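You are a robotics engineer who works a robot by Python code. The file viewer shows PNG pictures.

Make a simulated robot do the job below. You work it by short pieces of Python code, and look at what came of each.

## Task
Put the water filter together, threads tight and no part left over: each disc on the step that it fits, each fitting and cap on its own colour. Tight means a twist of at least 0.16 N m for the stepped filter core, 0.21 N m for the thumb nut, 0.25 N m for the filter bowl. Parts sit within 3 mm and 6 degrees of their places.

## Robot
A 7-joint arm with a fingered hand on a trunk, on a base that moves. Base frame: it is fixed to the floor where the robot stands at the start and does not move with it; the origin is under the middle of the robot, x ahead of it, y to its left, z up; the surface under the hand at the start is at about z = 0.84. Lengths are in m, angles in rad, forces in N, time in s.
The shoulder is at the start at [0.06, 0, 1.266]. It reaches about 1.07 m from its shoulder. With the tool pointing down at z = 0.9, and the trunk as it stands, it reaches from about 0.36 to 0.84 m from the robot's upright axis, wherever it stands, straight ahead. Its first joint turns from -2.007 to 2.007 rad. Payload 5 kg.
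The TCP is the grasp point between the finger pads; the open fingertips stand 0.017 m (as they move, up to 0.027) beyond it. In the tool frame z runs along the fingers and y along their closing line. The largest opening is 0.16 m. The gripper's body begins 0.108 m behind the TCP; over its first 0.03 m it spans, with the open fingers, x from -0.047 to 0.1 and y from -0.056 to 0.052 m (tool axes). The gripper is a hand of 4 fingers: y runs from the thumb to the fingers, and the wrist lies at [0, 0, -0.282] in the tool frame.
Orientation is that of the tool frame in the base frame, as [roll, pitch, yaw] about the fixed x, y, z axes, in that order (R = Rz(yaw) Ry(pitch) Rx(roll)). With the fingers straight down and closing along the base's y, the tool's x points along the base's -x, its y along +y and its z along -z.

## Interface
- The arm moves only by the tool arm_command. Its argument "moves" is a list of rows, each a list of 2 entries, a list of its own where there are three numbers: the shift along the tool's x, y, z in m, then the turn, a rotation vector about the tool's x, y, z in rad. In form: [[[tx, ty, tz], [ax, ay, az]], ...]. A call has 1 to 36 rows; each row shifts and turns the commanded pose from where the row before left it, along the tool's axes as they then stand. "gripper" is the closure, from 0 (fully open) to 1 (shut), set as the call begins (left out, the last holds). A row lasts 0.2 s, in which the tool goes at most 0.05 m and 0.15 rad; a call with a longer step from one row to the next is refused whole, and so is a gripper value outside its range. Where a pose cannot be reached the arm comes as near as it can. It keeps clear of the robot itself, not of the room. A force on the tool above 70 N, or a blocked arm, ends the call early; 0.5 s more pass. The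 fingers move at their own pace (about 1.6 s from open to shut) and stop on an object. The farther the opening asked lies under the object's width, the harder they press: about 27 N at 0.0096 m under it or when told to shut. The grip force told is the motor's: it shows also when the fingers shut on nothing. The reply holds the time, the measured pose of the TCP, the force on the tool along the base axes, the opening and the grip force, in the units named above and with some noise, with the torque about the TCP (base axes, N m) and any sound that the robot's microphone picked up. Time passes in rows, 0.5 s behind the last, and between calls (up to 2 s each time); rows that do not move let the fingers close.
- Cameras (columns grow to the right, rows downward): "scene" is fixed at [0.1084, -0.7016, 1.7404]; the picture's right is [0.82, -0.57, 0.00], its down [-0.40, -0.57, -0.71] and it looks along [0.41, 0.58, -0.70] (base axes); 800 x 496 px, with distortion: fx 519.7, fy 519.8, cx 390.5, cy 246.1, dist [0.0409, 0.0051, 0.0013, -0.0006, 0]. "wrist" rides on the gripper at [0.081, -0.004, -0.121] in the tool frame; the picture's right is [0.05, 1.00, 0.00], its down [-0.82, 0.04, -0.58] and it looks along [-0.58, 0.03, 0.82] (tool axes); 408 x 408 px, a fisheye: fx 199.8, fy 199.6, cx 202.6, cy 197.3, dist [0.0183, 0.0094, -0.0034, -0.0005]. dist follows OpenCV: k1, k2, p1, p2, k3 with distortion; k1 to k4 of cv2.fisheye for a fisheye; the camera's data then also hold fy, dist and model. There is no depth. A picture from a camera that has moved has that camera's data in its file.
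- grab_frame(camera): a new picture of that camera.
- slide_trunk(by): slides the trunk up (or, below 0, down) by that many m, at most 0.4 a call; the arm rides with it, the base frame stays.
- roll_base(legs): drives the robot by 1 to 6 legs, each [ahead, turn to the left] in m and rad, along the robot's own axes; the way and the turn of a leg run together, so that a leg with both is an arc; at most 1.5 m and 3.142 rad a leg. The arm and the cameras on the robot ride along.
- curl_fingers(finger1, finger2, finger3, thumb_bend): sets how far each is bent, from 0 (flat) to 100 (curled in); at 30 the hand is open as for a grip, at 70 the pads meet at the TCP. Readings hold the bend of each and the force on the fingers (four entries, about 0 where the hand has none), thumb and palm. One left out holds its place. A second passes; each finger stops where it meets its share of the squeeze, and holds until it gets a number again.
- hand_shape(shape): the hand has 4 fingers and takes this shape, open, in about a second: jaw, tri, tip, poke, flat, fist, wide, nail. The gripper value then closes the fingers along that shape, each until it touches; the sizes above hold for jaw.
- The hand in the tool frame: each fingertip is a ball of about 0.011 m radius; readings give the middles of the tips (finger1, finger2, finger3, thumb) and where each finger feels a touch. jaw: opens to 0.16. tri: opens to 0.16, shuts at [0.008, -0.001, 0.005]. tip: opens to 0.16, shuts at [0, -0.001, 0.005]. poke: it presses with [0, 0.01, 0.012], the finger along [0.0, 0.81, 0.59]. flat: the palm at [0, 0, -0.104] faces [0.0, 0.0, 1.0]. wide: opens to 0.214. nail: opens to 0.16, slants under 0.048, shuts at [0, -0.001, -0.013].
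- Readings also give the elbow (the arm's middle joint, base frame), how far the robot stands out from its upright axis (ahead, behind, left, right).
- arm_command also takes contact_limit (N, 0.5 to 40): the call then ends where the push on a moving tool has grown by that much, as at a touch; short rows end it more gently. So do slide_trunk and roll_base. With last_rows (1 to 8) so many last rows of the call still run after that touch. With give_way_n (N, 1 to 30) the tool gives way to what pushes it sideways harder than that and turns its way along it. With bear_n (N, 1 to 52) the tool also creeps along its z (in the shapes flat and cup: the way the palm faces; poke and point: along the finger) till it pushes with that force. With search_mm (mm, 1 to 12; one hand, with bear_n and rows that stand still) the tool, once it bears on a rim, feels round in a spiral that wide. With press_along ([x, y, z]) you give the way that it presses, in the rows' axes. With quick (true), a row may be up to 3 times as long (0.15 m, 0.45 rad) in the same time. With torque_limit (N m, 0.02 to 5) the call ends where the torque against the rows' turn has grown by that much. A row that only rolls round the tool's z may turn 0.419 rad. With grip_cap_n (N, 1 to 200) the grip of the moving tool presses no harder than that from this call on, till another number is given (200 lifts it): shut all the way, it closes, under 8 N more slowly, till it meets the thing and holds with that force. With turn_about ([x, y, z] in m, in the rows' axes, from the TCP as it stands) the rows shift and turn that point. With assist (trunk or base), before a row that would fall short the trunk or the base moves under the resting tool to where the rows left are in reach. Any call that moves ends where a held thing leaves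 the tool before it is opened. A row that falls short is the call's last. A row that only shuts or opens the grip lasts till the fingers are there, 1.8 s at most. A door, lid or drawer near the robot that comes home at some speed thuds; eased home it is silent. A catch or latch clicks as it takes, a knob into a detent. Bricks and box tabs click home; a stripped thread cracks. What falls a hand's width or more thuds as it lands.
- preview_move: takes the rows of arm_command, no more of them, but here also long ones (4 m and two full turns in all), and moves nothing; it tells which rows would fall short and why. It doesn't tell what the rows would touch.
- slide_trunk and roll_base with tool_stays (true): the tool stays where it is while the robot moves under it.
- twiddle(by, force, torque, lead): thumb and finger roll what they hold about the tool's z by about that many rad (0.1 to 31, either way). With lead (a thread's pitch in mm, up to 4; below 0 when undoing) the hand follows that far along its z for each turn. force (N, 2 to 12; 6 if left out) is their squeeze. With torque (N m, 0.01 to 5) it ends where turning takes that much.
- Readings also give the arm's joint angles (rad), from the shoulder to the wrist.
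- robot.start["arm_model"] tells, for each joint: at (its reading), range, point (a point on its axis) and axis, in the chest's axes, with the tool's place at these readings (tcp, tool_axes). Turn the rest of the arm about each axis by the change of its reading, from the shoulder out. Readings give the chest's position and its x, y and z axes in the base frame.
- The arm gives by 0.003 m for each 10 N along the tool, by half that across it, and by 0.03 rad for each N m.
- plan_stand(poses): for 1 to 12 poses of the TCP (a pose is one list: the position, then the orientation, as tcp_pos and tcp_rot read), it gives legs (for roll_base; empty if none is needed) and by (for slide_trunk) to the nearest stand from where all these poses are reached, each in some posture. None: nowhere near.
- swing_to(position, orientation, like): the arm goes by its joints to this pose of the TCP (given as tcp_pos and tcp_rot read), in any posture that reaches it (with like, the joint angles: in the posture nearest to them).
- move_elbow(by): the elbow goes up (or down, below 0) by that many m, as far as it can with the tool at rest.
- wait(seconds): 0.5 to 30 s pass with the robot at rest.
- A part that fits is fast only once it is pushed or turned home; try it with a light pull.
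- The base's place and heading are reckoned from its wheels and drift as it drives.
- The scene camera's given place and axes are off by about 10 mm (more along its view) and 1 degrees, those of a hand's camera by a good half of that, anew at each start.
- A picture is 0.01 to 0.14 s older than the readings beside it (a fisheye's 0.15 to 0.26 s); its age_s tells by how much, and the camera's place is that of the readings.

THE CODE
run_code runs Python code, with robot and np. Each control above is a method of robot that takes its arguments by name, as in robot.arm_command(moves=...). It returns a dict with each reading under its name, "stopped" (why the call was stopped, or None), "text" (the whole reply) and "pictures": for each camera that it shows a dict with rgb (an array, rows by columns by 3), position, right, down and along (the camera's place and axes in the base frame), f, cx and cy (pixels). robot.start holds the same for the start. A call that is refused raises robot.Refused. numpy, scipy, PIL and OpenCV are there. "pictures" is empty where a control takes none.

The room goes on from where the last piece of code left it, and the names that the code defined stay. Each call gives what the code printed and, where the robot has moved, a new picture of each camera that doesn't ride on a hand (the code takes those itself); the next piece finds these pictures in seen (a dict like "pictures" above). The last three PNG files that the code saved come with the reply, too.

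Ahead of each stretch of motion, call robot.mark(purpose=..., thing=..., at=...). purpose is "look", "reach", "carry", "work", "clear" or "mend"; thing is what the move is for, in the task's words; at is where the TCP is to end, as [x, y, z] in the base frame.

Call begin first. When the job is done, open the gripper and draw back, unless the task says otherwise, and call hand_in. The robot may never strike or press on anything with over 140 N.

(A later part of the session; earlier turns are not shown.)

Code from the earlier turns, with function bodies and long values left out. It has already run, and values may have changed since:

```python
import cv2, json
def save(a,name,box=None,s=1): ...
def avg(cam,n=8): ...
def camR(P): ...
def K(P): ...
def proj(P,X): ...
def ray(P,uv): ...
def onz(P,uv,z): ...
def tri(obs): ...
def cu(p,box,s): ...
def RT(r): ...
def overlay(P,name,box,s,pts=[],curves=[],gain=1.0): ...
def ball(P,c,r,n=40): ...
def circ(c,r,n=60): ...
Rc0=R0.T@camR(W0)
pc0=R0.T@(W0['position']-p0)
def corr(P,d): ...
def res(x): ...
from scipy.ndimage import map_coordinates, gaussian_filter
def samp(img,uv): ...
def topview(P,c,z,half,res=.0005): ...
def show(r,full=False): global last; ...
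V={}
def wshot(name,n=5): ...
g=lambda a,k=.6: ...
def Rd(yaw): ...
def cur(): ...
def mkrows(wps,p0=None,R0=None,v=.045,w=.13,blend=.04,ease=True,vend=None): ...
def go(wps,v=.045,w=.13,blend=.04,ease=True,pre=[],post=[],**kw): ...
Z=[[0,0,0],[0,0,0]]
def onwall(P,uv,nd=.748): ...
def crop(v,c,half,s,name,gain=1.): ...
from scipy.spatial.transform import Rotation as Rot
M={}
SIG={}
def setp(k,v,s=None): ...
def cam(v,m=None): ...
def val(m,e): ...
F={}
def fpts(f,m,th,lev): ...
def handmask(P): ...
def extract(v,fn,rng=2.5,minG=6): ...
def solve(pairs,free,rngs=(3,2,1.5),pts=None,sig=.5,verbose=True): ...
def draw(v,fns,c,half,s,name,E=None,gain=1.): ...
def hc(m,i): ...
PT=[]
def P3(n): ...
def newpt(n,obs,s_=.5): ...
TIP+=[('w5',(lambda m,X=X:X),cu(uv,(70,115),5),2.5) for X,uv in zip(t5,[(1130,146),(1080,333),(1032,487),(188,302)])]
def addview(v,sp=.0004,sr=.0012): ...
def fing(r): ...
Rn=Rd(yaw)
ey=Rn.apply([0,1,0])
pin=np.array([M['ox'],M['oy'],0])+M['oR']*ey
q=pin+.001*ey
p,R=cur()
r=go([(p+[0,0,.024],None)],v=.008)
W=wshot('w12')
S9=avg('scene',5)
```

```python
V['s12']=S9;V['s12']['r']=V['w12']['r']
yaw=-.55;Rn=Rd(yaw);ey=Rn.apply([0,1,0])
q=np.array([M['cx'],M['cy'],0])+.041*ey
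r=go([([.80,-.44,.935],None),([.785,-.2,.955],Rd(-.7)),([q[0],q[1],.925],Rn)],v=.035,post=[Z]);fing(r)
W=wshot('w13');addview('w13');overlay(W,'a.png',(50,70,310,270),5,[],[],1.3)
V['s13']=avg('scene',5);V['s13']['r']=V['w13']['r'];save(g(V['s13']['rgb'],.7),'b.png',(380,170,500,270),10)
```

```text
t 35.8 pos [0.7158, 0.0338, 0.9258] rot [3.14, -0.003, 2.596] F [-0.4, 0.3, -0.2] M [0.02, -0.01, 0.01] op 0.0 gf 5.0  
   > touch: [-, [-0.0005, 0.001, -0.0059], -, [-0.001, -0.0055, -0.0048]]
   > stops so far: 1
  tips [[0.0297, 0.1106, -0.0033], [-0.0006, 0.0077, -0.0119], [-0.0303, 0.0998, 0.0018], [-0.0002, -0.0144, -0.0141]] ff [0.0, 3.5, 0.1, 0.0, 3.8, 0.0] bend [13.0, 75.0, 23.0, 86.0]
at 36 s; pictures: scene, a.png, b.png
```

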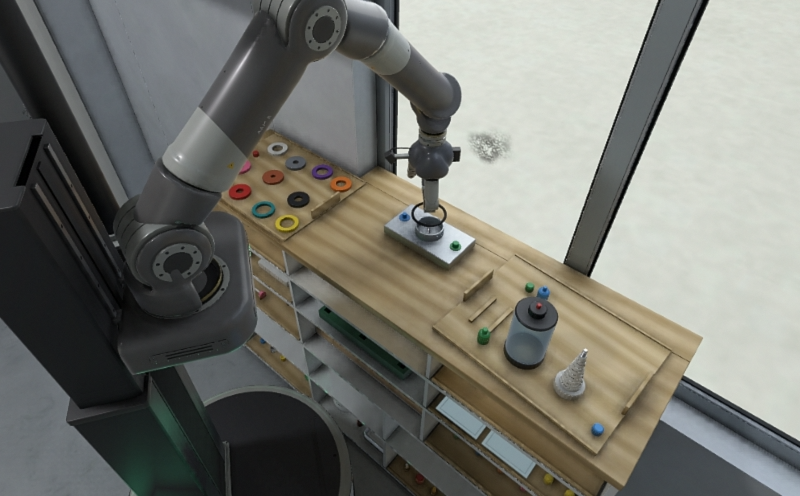

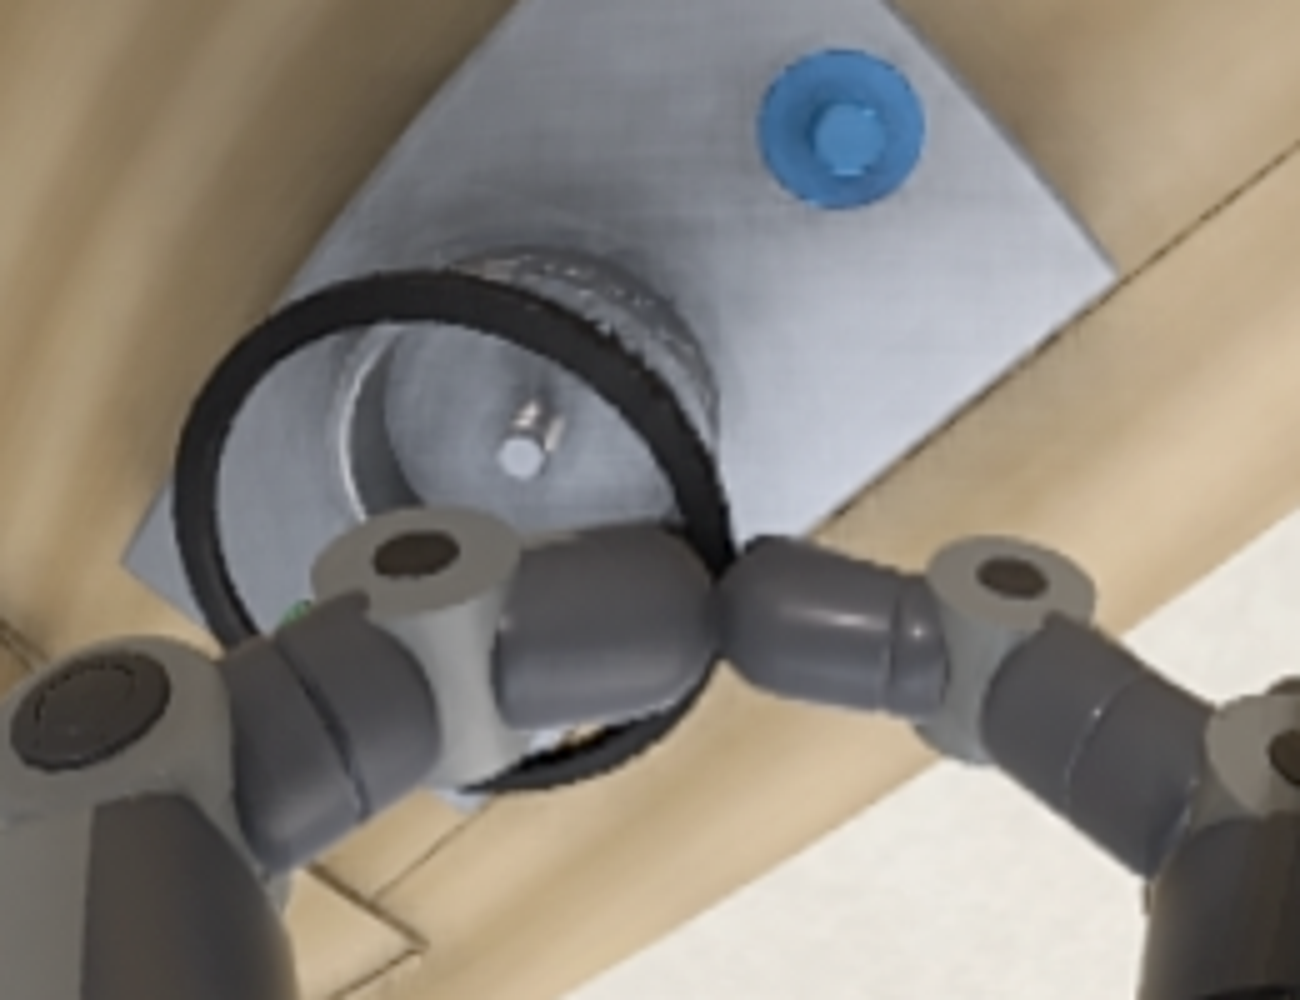

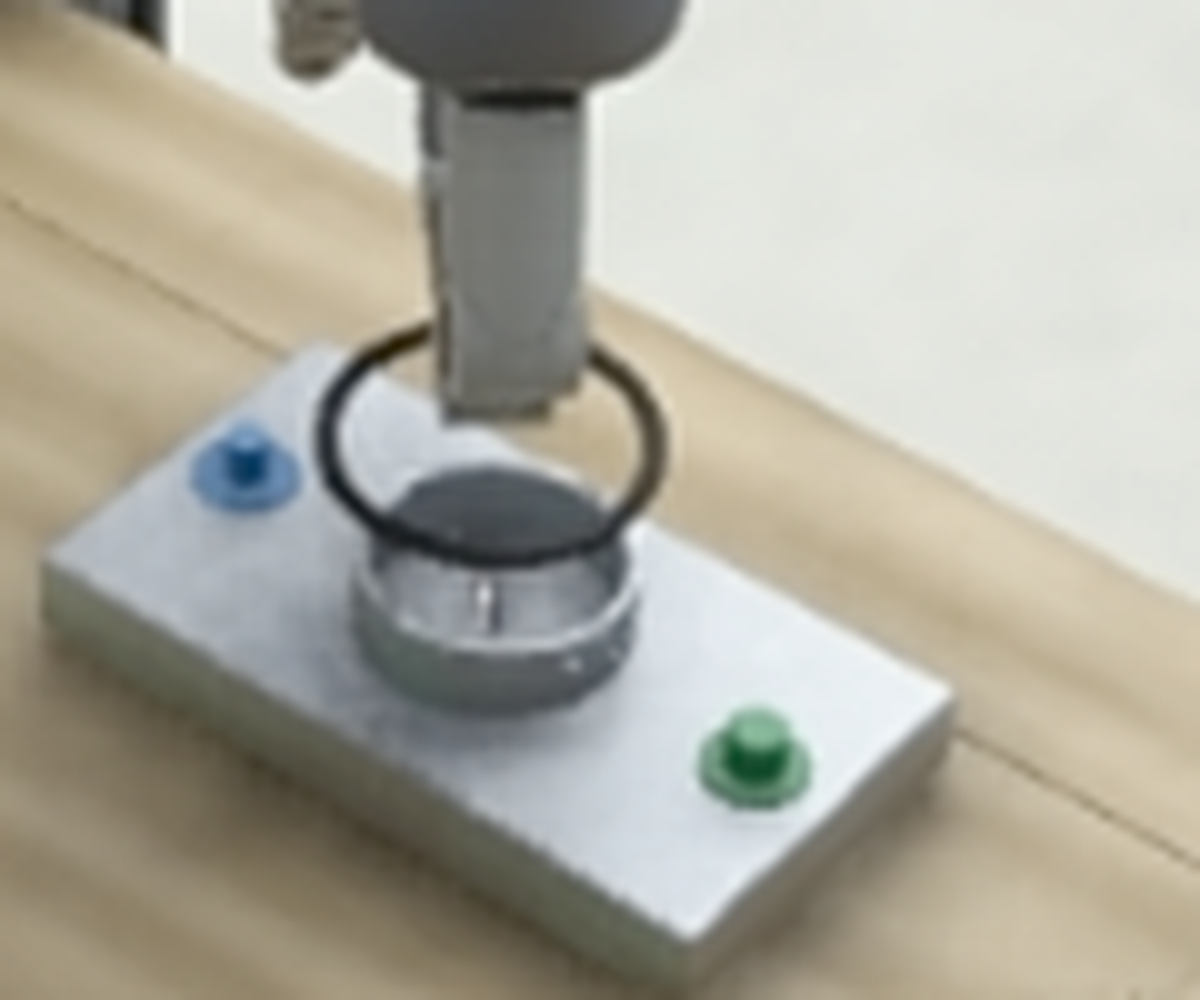

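```python
def fpts(f,m,th,lev):
    if f['k']=='seg':
        a,b=f['ends'](m);return a+np.outer(th,b-a)
    z1=val(m,f['z1']);z=np.where(lev,z1,val(m,f.get('z0',f['z1'])));r=val(m,f['r'])
    if 'r0' in f: r=np.where(lev,r,val(m,f['r0']))
    if 'pose' in f:
        R,p=f['pose'](m);return np.c_[r*np.cos(th),r*np.sin(th),z]@R.T+p
    return np.c_[val(m,f['x'])+r*np.cos(th),val(m,f['y'])+r*np.sin(th),z]
_ex0=extract
MASK={}
def extract(v,fn,rng=2.5,minG=6):
    e=_ex0(v,fn,rng,F[fn].get('minG',minG))
    if e is None: return e
    good=np.ones(len(e['th']),bool)
    if v in MASK:
        q=e['q'].round().astype(int).clip(0,np.array(MASK[v].shape[::-1])-1);good&=~MASK[v][q[:,1],q[:,0]]
    if good.sum()==0: return None
    return {k:(a[good] if isinstance(a,np.ndarray) else a) for k,a in e.items()}
def polymask(v,polys,box=(0,0),s=1):
    m=np.zeros(V[v]['rgb'].shape[:2],np.uint8)
    for p in polys: cv2.fillPoly(m,[np.array([cu(a,box,s) for a in p]).round().astype(np.int32)],1)
    MASK[v]=m>0;return MASK[v]
mk=polymask('w13',[[(0,640),(180,620),(300,580),(300,520),(420,490),(690,505),(780,515),(1100,520),(1300,680),(1300,1000),(1130,1000),(1130,880),(900,750),(700,700),(520,750),(300,900),(300,1000),(0,1000)]],(50,70),5)
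MASK['w12']=MASK['w11']=mk
polymask('w9',[[(0,420),(470,420),(490,620),(250,780),(0,840)]],(90,100),6)
polymask('w10',[[(0,480),(120,440),(150,340),(570,350),(580,540),(370,600),(300,660),(0,850)]],(70,100),5)
polymask('s13',[[(415,0),(610,0),(610,440),(415,440)],[(370,450),(640,450),(640,580),(370,580)]],(380,170),10)
polymask('s12',[[(420,0),(740,0),(690,400),(420,400)],[(180,270),(300,270),(300,450),(180,450)]],(560,320),10)
setp('zR',.846);setp('oh',.005);setp('oRo',.0412);setp('oRi',.0358);setp('o1x',.7693);setp('o1y',-.4708)
for n_,a,b in[('r1','o1x','o1y'),('r2','ox','oy')]:
    F[n_+'o']=dict(k='cyl',x=a,y=b,z0='zR',z1=lambda m:m['zR']+m['oh'],r='oRo',n=48);F[n_+'i']=dict(F[n_+'o'],k='hole',r='oRi')
PT+=[('w13',P3('stud'),cu((522,455),(50,70),5),.5),('w13',P3('bpt'),cu((848,138),(50,70),5),.5),('w13',lambda m:hc(m,1),cu((1118,272),(50,70),5),.6),('w13',lambda m:hc(m,3),cu((122,565),(50,70),5),.6)]
print([np.round(proj(cam(p[0]),p[1](M))[0]-p[2],1) for p in PT[-4:]])
pairs=[(v,f) for v in['s0','w2','w3','w4'] for f in['rim','colO','colI','bp','gp']]+[(v,f) for v in['s0','w4','w5','w6'] for f in['r1o','r1i']]+[(v,f) for v in['w9','w10'] for f in['r2o','r2i']]+[('w13','bp')]
good_d=['teal','red','brown','black','purple','grey']
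pairs+=[(v,k) for v in['s0','w0','w1'] for k in good_d]+[('w2',k) for k in['teal','red','brown']]+[('w3',k) for k in['black','purple']]
pairs+=[('s0','btop'),('w4','btop'),('w5','btop')]
camfree=[f'S{i}' for i in range(6)]+[f'W{i}' for i in range(6)]+['A0','A1','A2','B0','B1','B2']
for v in['w0','w1','w2','w3','w4','w5','w6','w9','w10','w13']: camfree+=[f'{v}_{i}' for i in range(6)]
base=['hx','hy','hyaw','hL','hW','zH','zD']+[n+a for n in['stud','gpt','bpt','ctop','gcapt','bfitt'] for a in 'xyz']+[k+a for k in good_d for a in'xy']+['cx','cy','zC','rC','rCo','rCi','bpx','bpy','gpx','gpy','rP','ox','oy','o1x','o1y','zR','oh','oRo','oRi','rD','zT','bx','by','bz0','bz1','bR']
E=solve(pairs,camfree+base,rngs=(3,2,1.5),pts=PT+TIP)
draw('w10',['r2o','r2i'],[M['ox'],M['oy'],.85],70,8,'a.png',E,1.3)
draw('w13',['rim','colO','colI','bp'],[.698,0.02,.87],90,6,'b.png',E,1.2)
```

```text
[array([0. , 0.8]), array([-0.3,  0.8]), array([0.5, 0.8]), array([-0.3,  0.7])]
S0=0.0011(2.3) S1=-0.0021(2.1) S2=-0.0065(1.8) S3=-0.0173(1.6) S4=-0.0095(1.7) S5=-0.0129(1.1) W0=0.0043(0.9) W1=0.0061(0.8) W2=0.0077(1.5) W3=-0.0058(1.4) W4=-0.0046(1.2) W5=0.0058(1.2) A0=-0.0031(1.2) A1=-0.0011(1.4) A2=-0.0011(2.1) B0=-0.0030(0.9) B1=0.0001(1.1) B2=-0.0014(1.5) hx=0.6975(1.1) hy=-0.0014(0.9) hyaw=0.2701(2.8) hL=0.0987(0.3) hW=0.0534(0.3) zH=0.8673(1.4) zD=0.8549(1.5) studx=0.6975(1.1) study=-0.0013(0.9) studz=0.8837(1.6) gptx=0.7180(1.3) gpty=-0.0767(1.0) gptz=0.8796(1.8) bptx=0.6773(1.2) bpty=0.0738(0.9) bptz=0.8804(1.7) ctopx=0.6728(1.1) ctopy=-0.4734(1.0) ctopz=0.9704(1.8) gcaptx=0.7845(1.7) gcapty=-0.2577(2.0) gcaptz=0.8613(3.2) bfittx=0.7900(1.8) bfitty=-0.2914(1.9) bfittz=0.8838(3.3) tealx=0.4024(1.3) tealy=0.3160(1.2) redx=0.3806(1.4) redy=0.4175(1.3) brownx=0.4806(1.4) browny=0.4264(1.2) blackx=0.4953(1.3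) blacky=0.3027(1.1) purplex=0.6047(1.4) purpley=0.3724(1.2) greyx=0.5617(1.4) greyy=0.4500(1.3) cx=0.6976(1.1) cy=-0.0015(0.9) zC=0.8901(1.4) rC=0.0333(0.1) rCo=0.0348(0.2) rCi=0.0310(0.2) bpx=0.6769(1.1) bpy=0.0736(0.9) gpx=0.7181(1.1) gpy=-0.0773(0.9) rP=0.0139(0.1) ox=0.7648(1.1) oy=-0.4794(0.9) o1x=0.7698(1.0) o1y=-0.4714(0.8) zR=0.8478(1.5) oh=0.0035(0.3) oRo=0.0414(0.1) oRi=0.0357(0.1) rD=0.0291(0.1) zT=0.8472(1.5) bx=0.6581(1.0) by=-0.3708(0.8) bz0=0.9742(1.5) bz1=0.9766(1.4) bR=0.0387(0.2)
rms px 
pts [[-0.2, -0.9], [-0.4, -0.1], [-0.1, -0.5], [-0.0, -0.6], [0.0, -0.3], [-0.3, -0.3], [-0.2, -0.3], [-0.5, 0.0], [-0.2, 0.8], [-0.2, 0.3], [-0.4, 0.6], [-0.3, -0.2], [0.2, -0.1], [-0.1, 0.0], [-0.1, 0.2], [0.3, -0.0], [-0.1, -0.1], [-0.2, 0.1], [0.2, 0.0], [-0.6, -0.5], [0.3, 0.4], [-0.1, 0.1], [0.8, 0.2], [0.0, -0.0], [-0.5, -0.1], [-0.6, 1.1], [0.8, 0.1], [-1.5, 1.0], [0.1, 0.2], [0.2, 0.0], [-0.0, -0.1], [-0.1, -0.0], [-0.0, 0.0], [-0.1, 0.1], [0.0, 0.1], [-0.1, 0.1], [-1.4, -0.0], [-1.4, -0.5], [-0.9, -1.0], [0.3, 2.7], [1.0, 0.5], [0.5, -0.1], [1.7, -1.8], [0.2, 1.5]]
at 36 s; pictures: a.png, b.png
```

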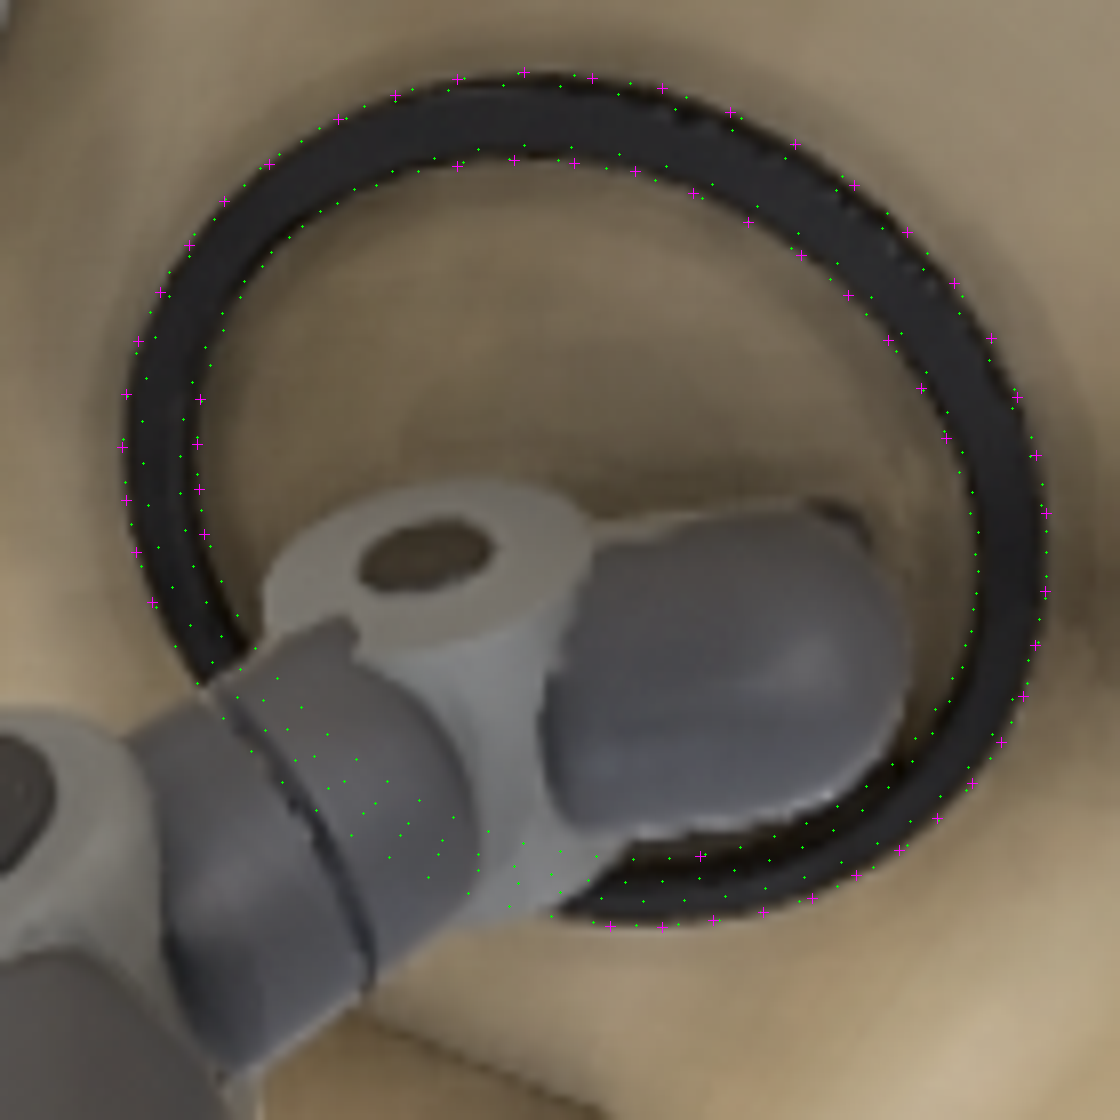

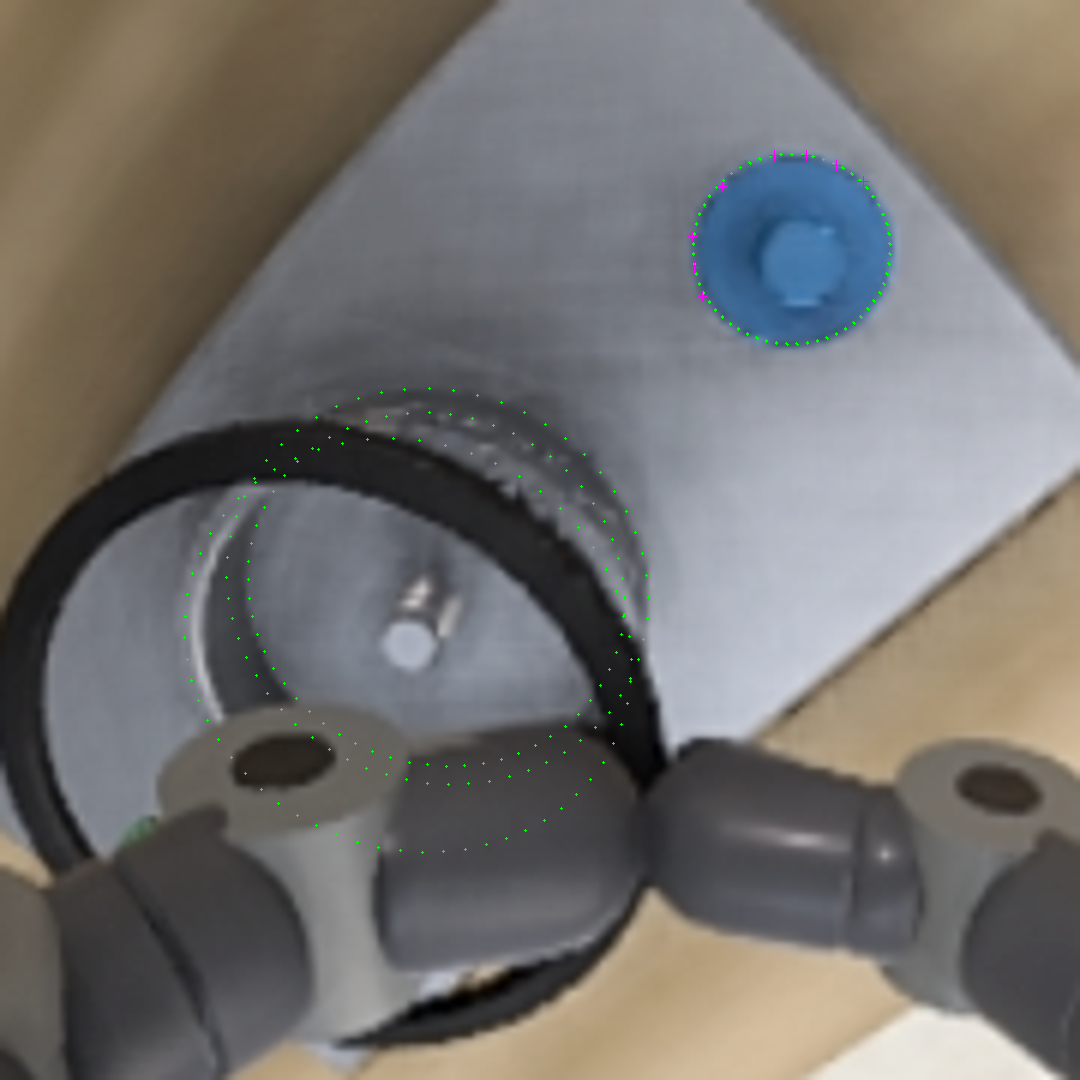

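```python
SIG['zR']=(.8465,.0002)
E=solve(pairs,camfree+base,rngs=(1.5,),pts=PT+TIP)
dWc=np.array([M[f'W{i}'] for i in range(6)]);dSc=np.array([M[f'S{i}'] for i in range(6)])
# tool pose of a view, from the averaged camera pose
def toolpose(v):
    P=V[v];R=camR(P)@Rc0.T;return R,P['position']-R@pc0
print(toolpose('w13')[1],V['w13']['r']['tcp_pos'],Rot.from_matrix(toolpose('w13')[0]).as_euler('xyz'))
def heldpose(n):
    return lambda m:(Rot.from_rotvec([m[n+'a'],m[n+'b'],0]).as_matrix(),np.array([m[n+'x'],m[n+'y'],m[n+'z']]))
R_,p_=toolpose('w13');c=p_+R_@np.array([0,-.041,-.002])
for a,b in zip('xyzab',list(c)+[0,0]): setp('hr'+a,b)
F['hro']=dict(k='cyl',pose=heldpose('hr'),z0=-M['oh']/2,z1=M['oh']/2,r='oRo',n=64);F['hri']=dict(F['hro'],k='hole',r='oRi')
E=solve([(v,f) for v in['w13','s13'] for f in['hro','hri']],['hr'+a for a in'xyzab'],rngs=(5,3,2,1.5),pts=[])
Rr,pr=heldpose('hr')(M);print('ring in tool',R_.T@(pr-p_),R_.T@Rr[:,2])
draw('w13',['hro','hri'],pr,70,8,'a.png',E,1.3);draw('s13',['hro','hri','rim'],pr,35,14,'b.png',E,1.3)
```

```text
S0=0.0010(2.3) S1=-0.0017(2.0) S2=-0.0057(1.5) S3=-0.0175(1.6) S4=-0.0092(1.7) S5=-0.0128(1.1) W0=0.0045(0.8) W1=0.0058(0.7) W2=0.0089(0.7) W3=-0.0059(1.4) W4=-0.0046(1.2) W5=0.0059(1.2) A0=-0.0031(1.2) A1=-0.0012(1.4) A2=-0.0012(2.1) B0=-0.0030(0.9) B1=-0.0001(1.1) B2=-0.0015(1.5) hx=0.6980(1.0) hy=-0.0013(0.9) hyaw=0.2700(2.8) hL=0.0987(0.3) hW=0.0534(0.3) zH=0.8662(0.7) zD=0.8538(0.9) studx=0.6980(1.0) study=-0.0012(0.9) studz=0.8826(1.0) gptx=0.7185(1.2) gpty=-0.0766(1.0) gptz=0.8785(1.3) bptx=0.6778(1.0) bpty=0.0739(0.9) bptz=0.8793(1.2) ctopx=0.6733(1.0) ctopy=-0.4734(1.0) ctopz=0.9692(1.2) gcaptx=0.7851(1.6) gcapty=-0.2576(2.0) gcaptz=0.8602(2.9) bfittx=0.7905(1.7) bfitty=-0.2913(1.9) bfittz=0.8827(3.1) tealx=0.4030(1.2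) tealy=0.3162(1.1) redx=0.3812(1.2) redy=0.4177(1.2) brownx=0.4812(1.2) browny=0.4265(1.2) blackx=0.4958(1.1) blacky=0.3028(1.1) purplex=0.6052(1.2) purpley=0.3725(1.2) greyx=0.5623(1.3) greyy=0.4501(1.3) cx=0.6981(0.9) cy=-0.0014(0.9) zC=0.8890(0.7) rC=0.0333(0.1) rCo=0.0348(0.2) rCi=0.0310(0.2) bpx=0.6774(1.0) bpy=0.0737(0.9) gpx=0.7186(0.9) gpy=-0.0772(0.8) rP=0.0139(0.1) ox=0.7653(0.9) oy=-0.4796(0.8) o1x=0.7703(0.8) o1y=-0.4714(0.8) zR=0.8465(0.2) oh=0.0035(0.3) oRo=0.0414(0.1) oRi=0.0357(0.1) rD=0.0291(0.1) zT=0.8461(0.8) bx=0.6586(0.8) by=-0.3707(0.8) bz0=0.9731(0.6) bz1=0.9755(0.5) bR=0.0387(0.2)
rms px 
pts [[-0.2, -0.9], [-0.4, -0.1], [-0.1, -0.5], [-0.0, -0.6], [0.0, -0.3], [-0.3, -0.3], [-0.2, -0.3], [-0.5, 0.1], [-0.2, 0.8], [-0.2, 0.3], [-0.4, 0.6], [-0.3, -0.2], [0.2, -0.1], [-0.1, 0.0], [-0.1, 0.2], [0.3, -0.0], [-0.1, -0.1], [-0.2, 0.1], [0.2, 0.0], [-0.6, -0.5], [0.3, 0.4], [-0.1, 0.1], [0.8, 0.2], [0.0, -0.0], [-0.5, -0.1], [-0.6, 1.1], [0.8, 0.1], [-1.5, 1.0], [0.0, 0.2], [0.1, 0.0], [-0.0, -0.1], [-0.1, -0.0], [-0.0, 0.0], [-0.1, 0.1], [0.1, 0.1], [-0.1, 0.1], [-0.8, -0.0], [-1.0, -0.2], [-0.6, -0.6], [-0.7, 2.9], [1.4, 0.5], [0.8, 0.2], [1.9, -1.4], [-0.7, 1.7]]
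[0.7153 0.0337 0.9244] [0.7158, 0.0338, 0.9258] [-3.1416 -0.0026  2.5953]
hrx=0.6935(0.1) hry=-0.0011(0.1) hrz=0.9272(0.2) hra=0.0174(5.0) hrb=-0.0197(5.1)
rms px 
pts []
ring in tool [ 0.0005 -0.041  -0.0028] [ 0.0104 -0.0251 -0.9996]
at 36 s; pictures: a.png, b.png
```

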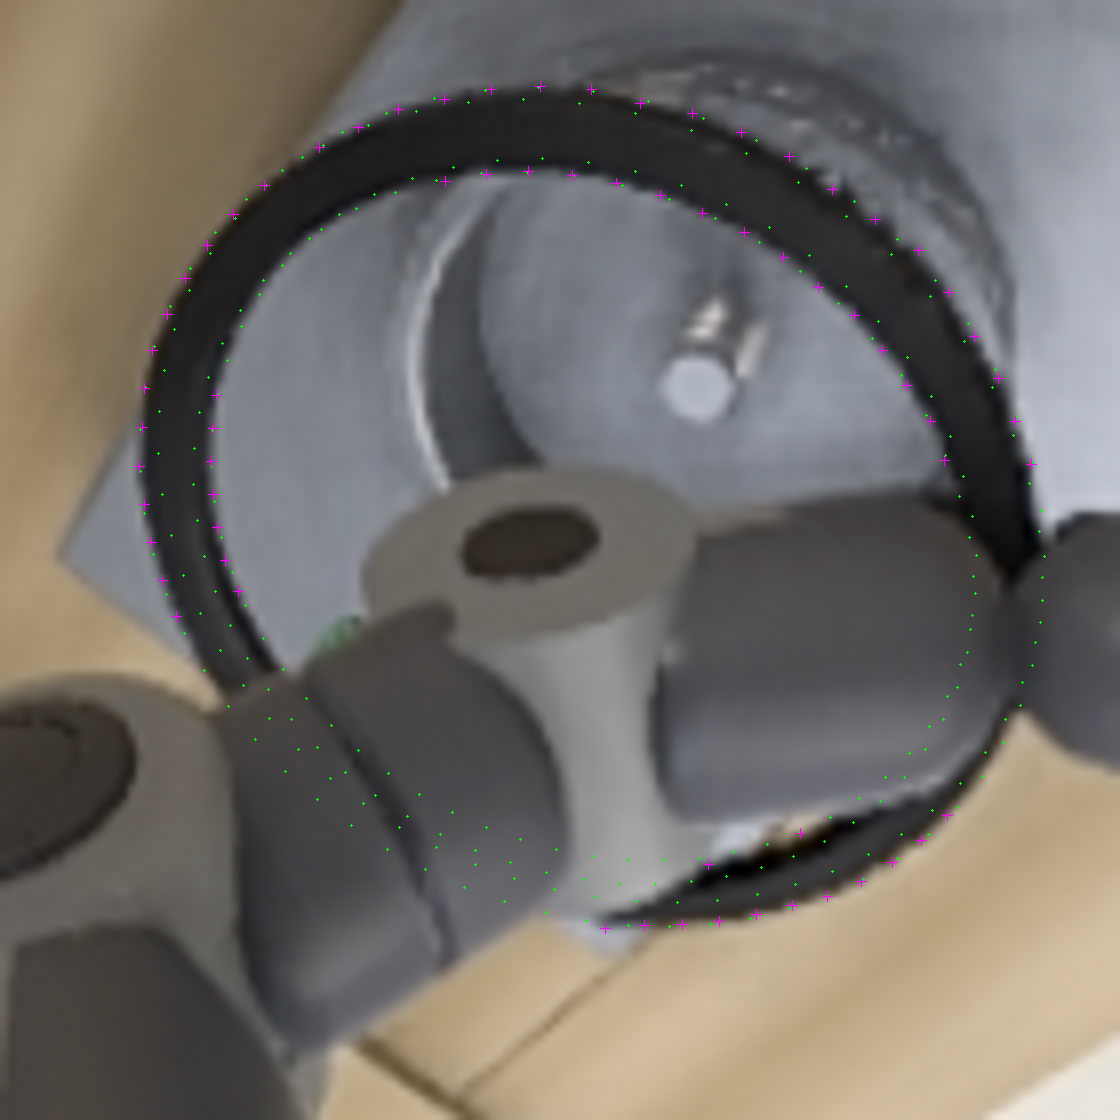

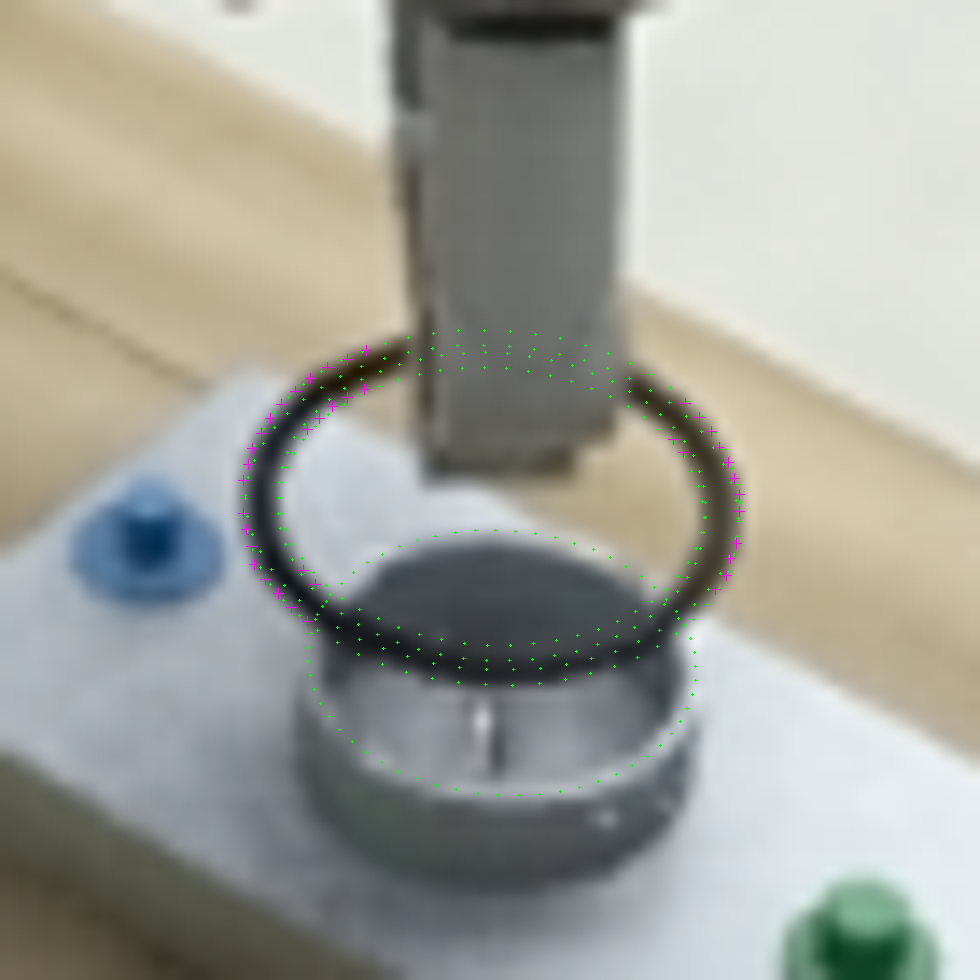

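```python
def here(v):
    R,p=toolpose(v);return p,Rot.from_matrix(R)
def gofrom(v,wps,v_=.01,w=.06,pre=[],post=[],ease=True,blend=.01,**kw):
    p0,R0_=here(v) if isinstance(v,str) else v
    rows=pre+mkrows(wps,p0,R0_,v=v_,w=w,ease=ease,blend=blend)+post
    return show(robot.arm_command(moves=rows,**kw))
ct=R_.T@(pr-p_)
Rt=Rd(-.55)*Rot.from_rotvec([-.065,-.008,0]);print('ring normal',Rt.apply(R_.T@Rr[:,2]),ey)
C=np.array([M['cx'],M['cy'],0])
tgt=C-.001*ey+[0,0,M['zC']+.0075]-Rt.apply(ct)
r=gofrom('w13',[(tgt,Rt)],.008,.02,post=[Z]);fing(r);print(tgt)
def ringfit(v,sv):
    W=wshot(v);addview(v);V[sv]=avg('scene',4);MASK[v]=mk
    R_,p_=toolpose(v);c=p_+R_@ct;nrm=R_@nt
    for a,b in zip('xyzab',list(c)+[-nrm[1],nrm[0]]): setp('hr'+a,b)
    print('pred',c,p_)
    E=solve([(v,f) for f in['hro','hri']],['hr'+a for a in'xyzab'],rngs=(3,2,1.5),pts=[])
    Rr,pr=heldpose('hr')(M);print('ring in tool',R_.T@(pr-p_),R_.T@Rr[:,2],'off',pr-C)
    draw(v,['rim','bp'],pr+[0,.02,0],95,6,'a.png',None,1.4);draw(sv,[],pr,35,14,'b.png',None,1.3)
nt=R_.T@Rr[:,2]
ringfit('w14','s14')
```

```text
ring normal [-0.0627 -0.0671  0.9958] [0.5227 0.8525 0.    ]
t 37.2 pos [0.723, 0.0311, 0.8965] rot [3.083, 0.006, 2.593] F [-0.6, -1.1, 0.0] M [0.04, 0.01, -0.03] op 0.0 gf 5.3  
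   > touch: [-, [-0.0011, 0.0, -0.006], -, [-0.0007, -0.0045, -0.0031]]
   > stops so far: 1
  tips [[0.0297, 0.1106, -0.0033], [-0.0006, 0.0077, -0.0119], [-0.0303, 0.0998, 0.0018], [-0.0002, -0.0144, -0.0141]] ff [0.1, 3.8, 0.0, 0.0, 4.2, 0.1] bend [13.0, 75.0, 23.0, 86.0]
[0.7195 0.0325 0.8964]
pred [ 0.7009 -0.0046  0.8959] [0.7227 0.0303 0.8955]
hrx=0.7010(0.1) hry=-0.0048(0.2) hrz=0.8956(0.3) hra=0.0621(7.0) hrb=-0.0590(6.2)
rms px 
pts []
ring in tool [ 0.0003 -0.0412 -0.0026] [ 0.012  -0.0249 -0.9996] off [ 0.0029 -0.0034  0.8956]
at 37 s; pictures: scene, a.png, b.png
```

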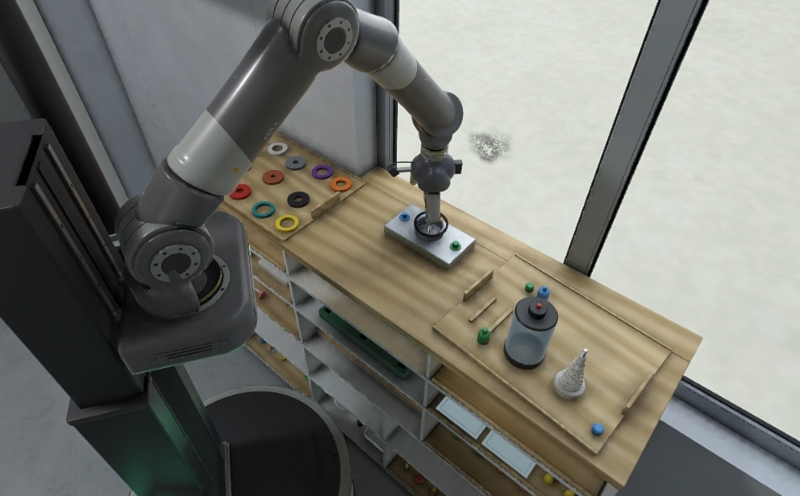

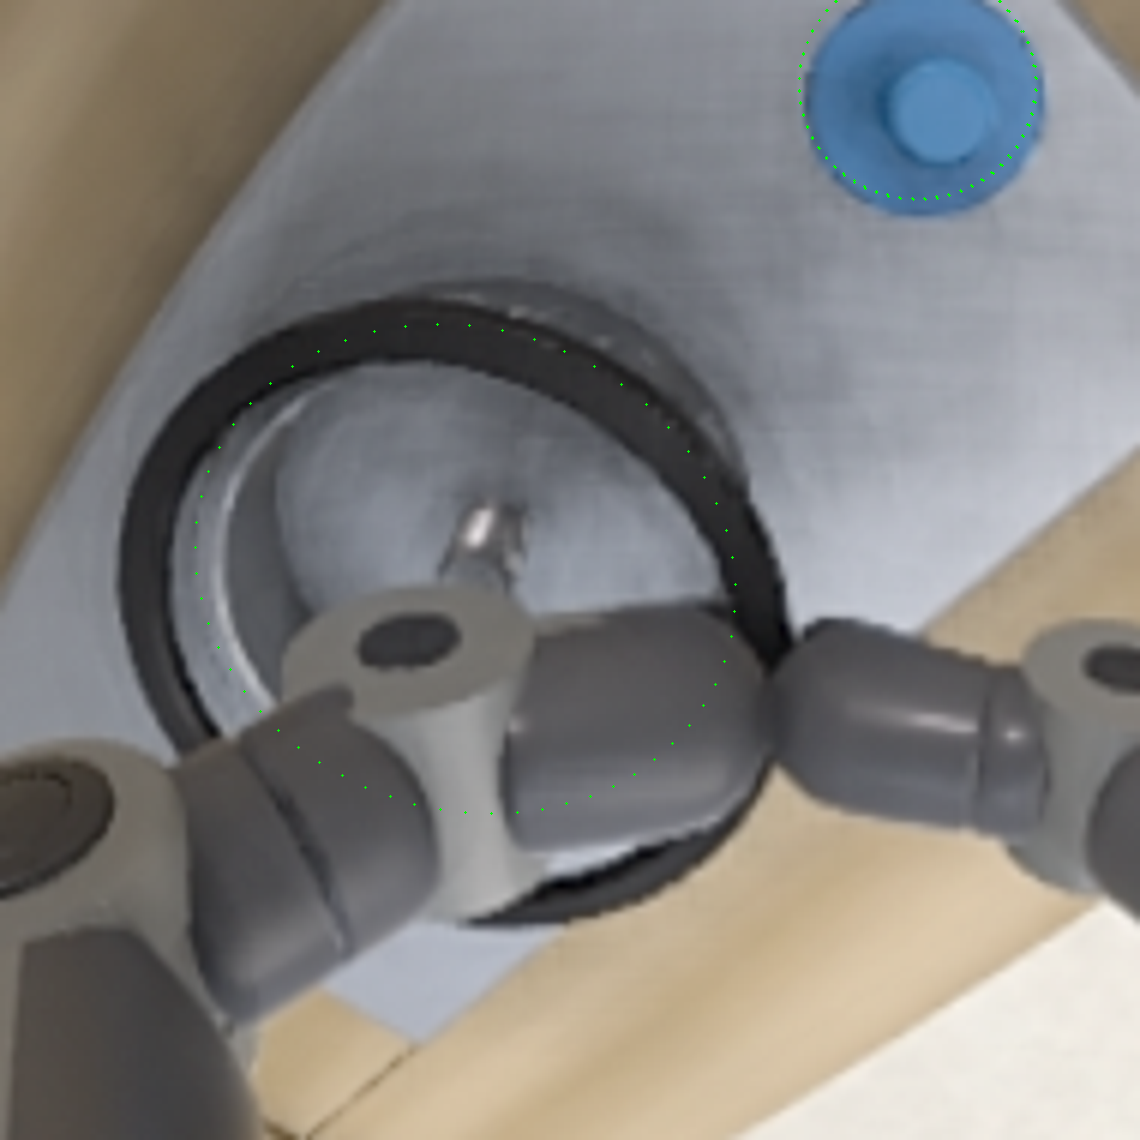

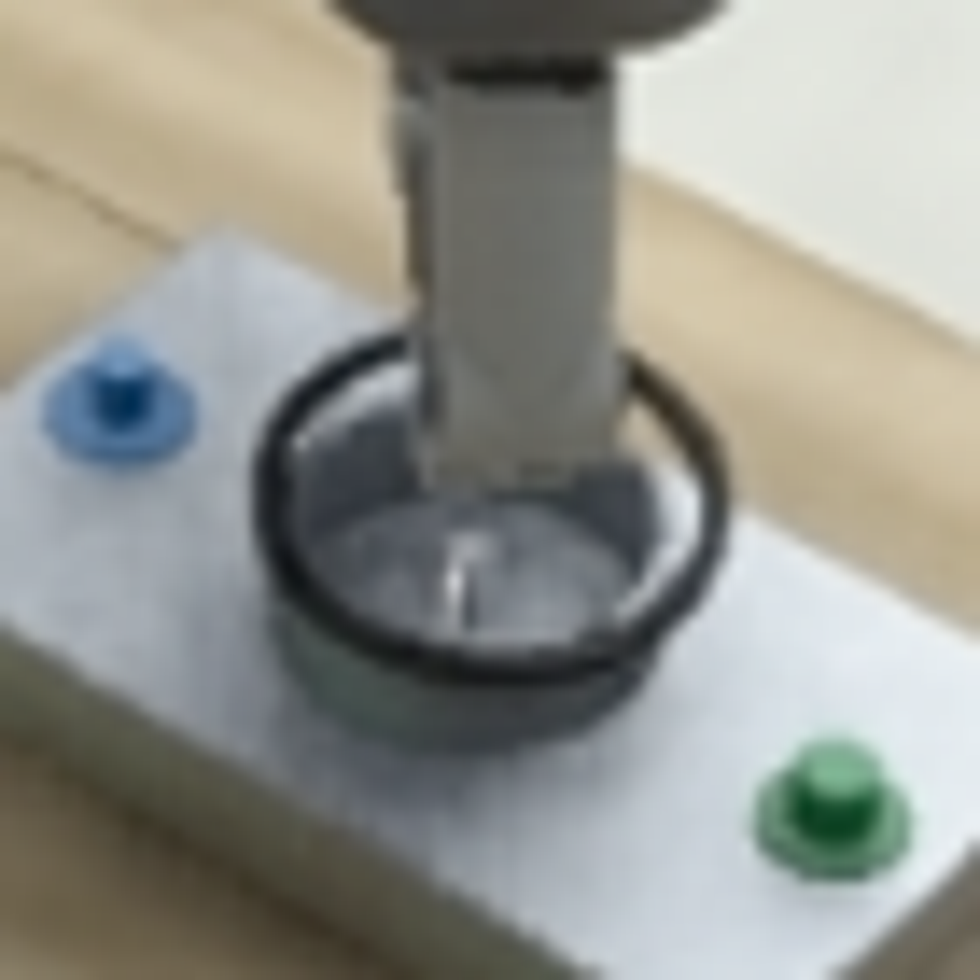

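```python
old=V['w14']
ps=[robot.grab_frame(camera='wrist') for _ in range(6)]
print(ps[0]['text']);print([ (p['pictures']['wrist']['position'].round(4).tolist(),p['pictures']['wrist']['age_s']) for p in ps]);print(old['position'])
W=wshot('w14');print(np.abs(V['w14']['rgb'].astype(float)-old['rgb']).mean())
addview('w14',.003,.001)
F['bp2']=dict(F['bp']);F['bp2'].pop('side')
E=solve([('w14','bp2')],[f'w14_{i}' for i in range(6)],rngs=(4,2),pts=[]);print([round(M[f'w14_{i}'],4) for i in range(6)],cam('w14')['position']-W['position'])
for v in['w2','w3','w4','w5','w6','w9','w10','w13']: print(v,[round(M[f'{v}_{i}'],4) for i in range(6)])
draw('w14',['rim','bp','colI','colO'],[.7,.02,.89],95,6,'a.png',None,1.4)
```

```text
taken
[([0.6465, 0.0634, 1.0157], 0.186), ([0.6465, 0.0634, 1.0157], 0.186), ([0.6465, 0.0634, 1.0157], 0.186), ([0.6465, 0.0634, 1.0157], 0.186), ([0.6465, 0.0634, 1.0157], 0.186), ([0.6465, 0.0634, 1.0157], 0.186)]
[0.6465 0.0634 1.0157]
1.0408256439830834

rms px 
pts []
[np.float64(-0.0006), np.float64(-0.0027), np.float64(0.0005), np.float64(0.0), np.float64(-0.0), np.float64(-0.0)] [-0.0019  0.0005 -0.002 ]
w2 [np.float64(-0.0001), np.float64(0.0001), np.float64(-0.0002), np.float64(-0.0004), np.float64(0.0002), np.float64(0.0001)]
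w3 [np.float64(-0.0), np.float64(0.0001), np.float64(0.0003), np.float64(-0.0004), np.float64(-0.0009), np.float64(0.0004)]
w4 [np.float64(0.0001), np.float64(0.0001), np.float64(0.0), np.float64(-0.0003), np.float64(0.0005), np.float64(-0.0009)]
w5 [np.float64(0.0001), np.float64(-0.0003), np.float64(0.0001), np.float64(0.0007), np.float64(0.0002), np.float64(0.0)]
w6 [np.float64(-0.0001), np.float64(0.0003), np.float64(-0.0003), np.float64(-0.0004), np.float64(-0.0002), np.float64(-0.0)]
w9 [np.float64(-0.0), np.float64(0.0003), np.float64(-0.0), np.float64(-0.0004), np.float64(-0.0), np.float64(-0.0001)]
w10 [np.float64(0.0), np.float64(-0.0004), np.float64(0.0002), np.float64(0.0005), np.float64(0.0003), np.float64(0.0003)]
w13 [np.float64(0.0001), np.float64(-0.0), np.float64(-0.0001), np.float64(0.0001), np.float64(0.0001), np.float64(0.0)]
at 37 s; pictures: a.png
```

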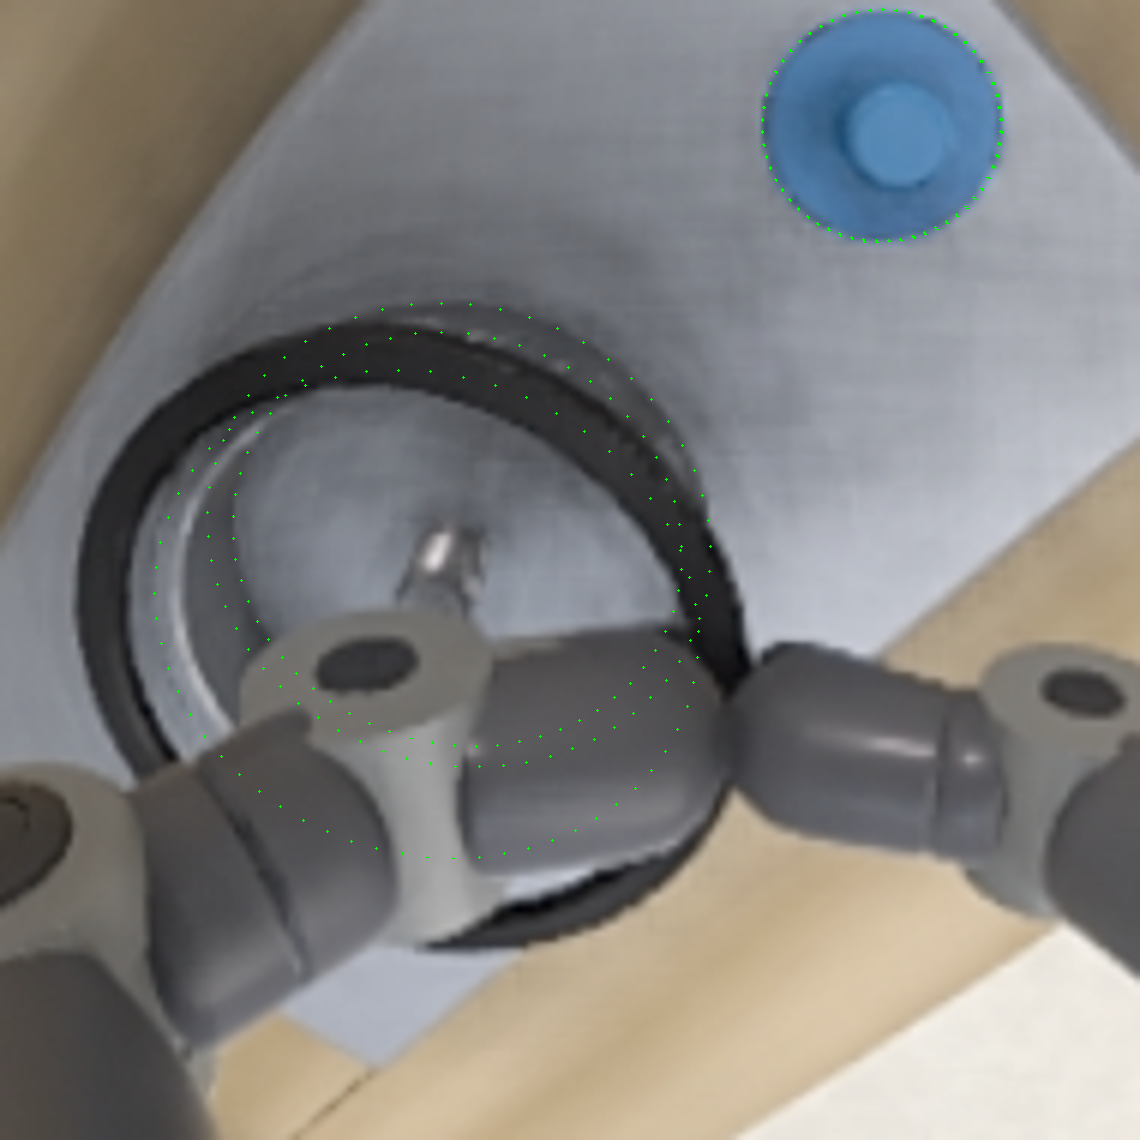

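```python
def dil(m,k=3): return cv2.dilate(m.astype(np.uint8),np.ones((k,k),np.uint8))>0
rg=(gaussian_filter(V['w14']['rgb'].astype(float).mean(2),.7)<48)
MASK['w14']=mk|dil(rg,5)
for i in range(6): M[f'w14_{i}']=0
addview('w14',.003,.004)
hp=[('w14',f) for f in['bp2','he0','he1','he2','he3','colO','colI']]
E=solve(hp,[f'w14_{i}' for i in range(6)],rngs=(4,2,1.5),pts=[]);print([round(float(M[f'w14_{i}']),4) for i in range(6)],cam('w14')['position']-W['position'])
draw('w14',[f for _,f in hp],[.7,.03,.89],150,4,'a.png',E,1.3)
MASK['w14']=mk
E=solve([('w14',f) for f in['hro','hri']],['hr'+a for a in'xyzab'],rngs=(4,2,1.5),pts=[]);print('off',heldpose('hr')(M)[1]-C)
draw('s14',['hro','hri'],[.7,0,.89],30,16,'b.png',None,1.3)
```

```text
rms px w14.bp2:0.73 w14.he2:1.15 w14.he3:0.30 w14.colI:1.10
pts []
[0.0003, -0.0023, -0.0006, 0.0014, 0.002, -0.0033] [-0.0018  0.0014 -0.0008]
hrx=0.6993(0.1) hry=-0.0033(0.2) hrz=0.8947(0.3) hra=0.0625(7.0) hrb=-0.0571(6.2)
rms px 
pts []
off [ 0.0013 -0.0018  0.8947]
at 37 s; pictures: a.png, b.png
```

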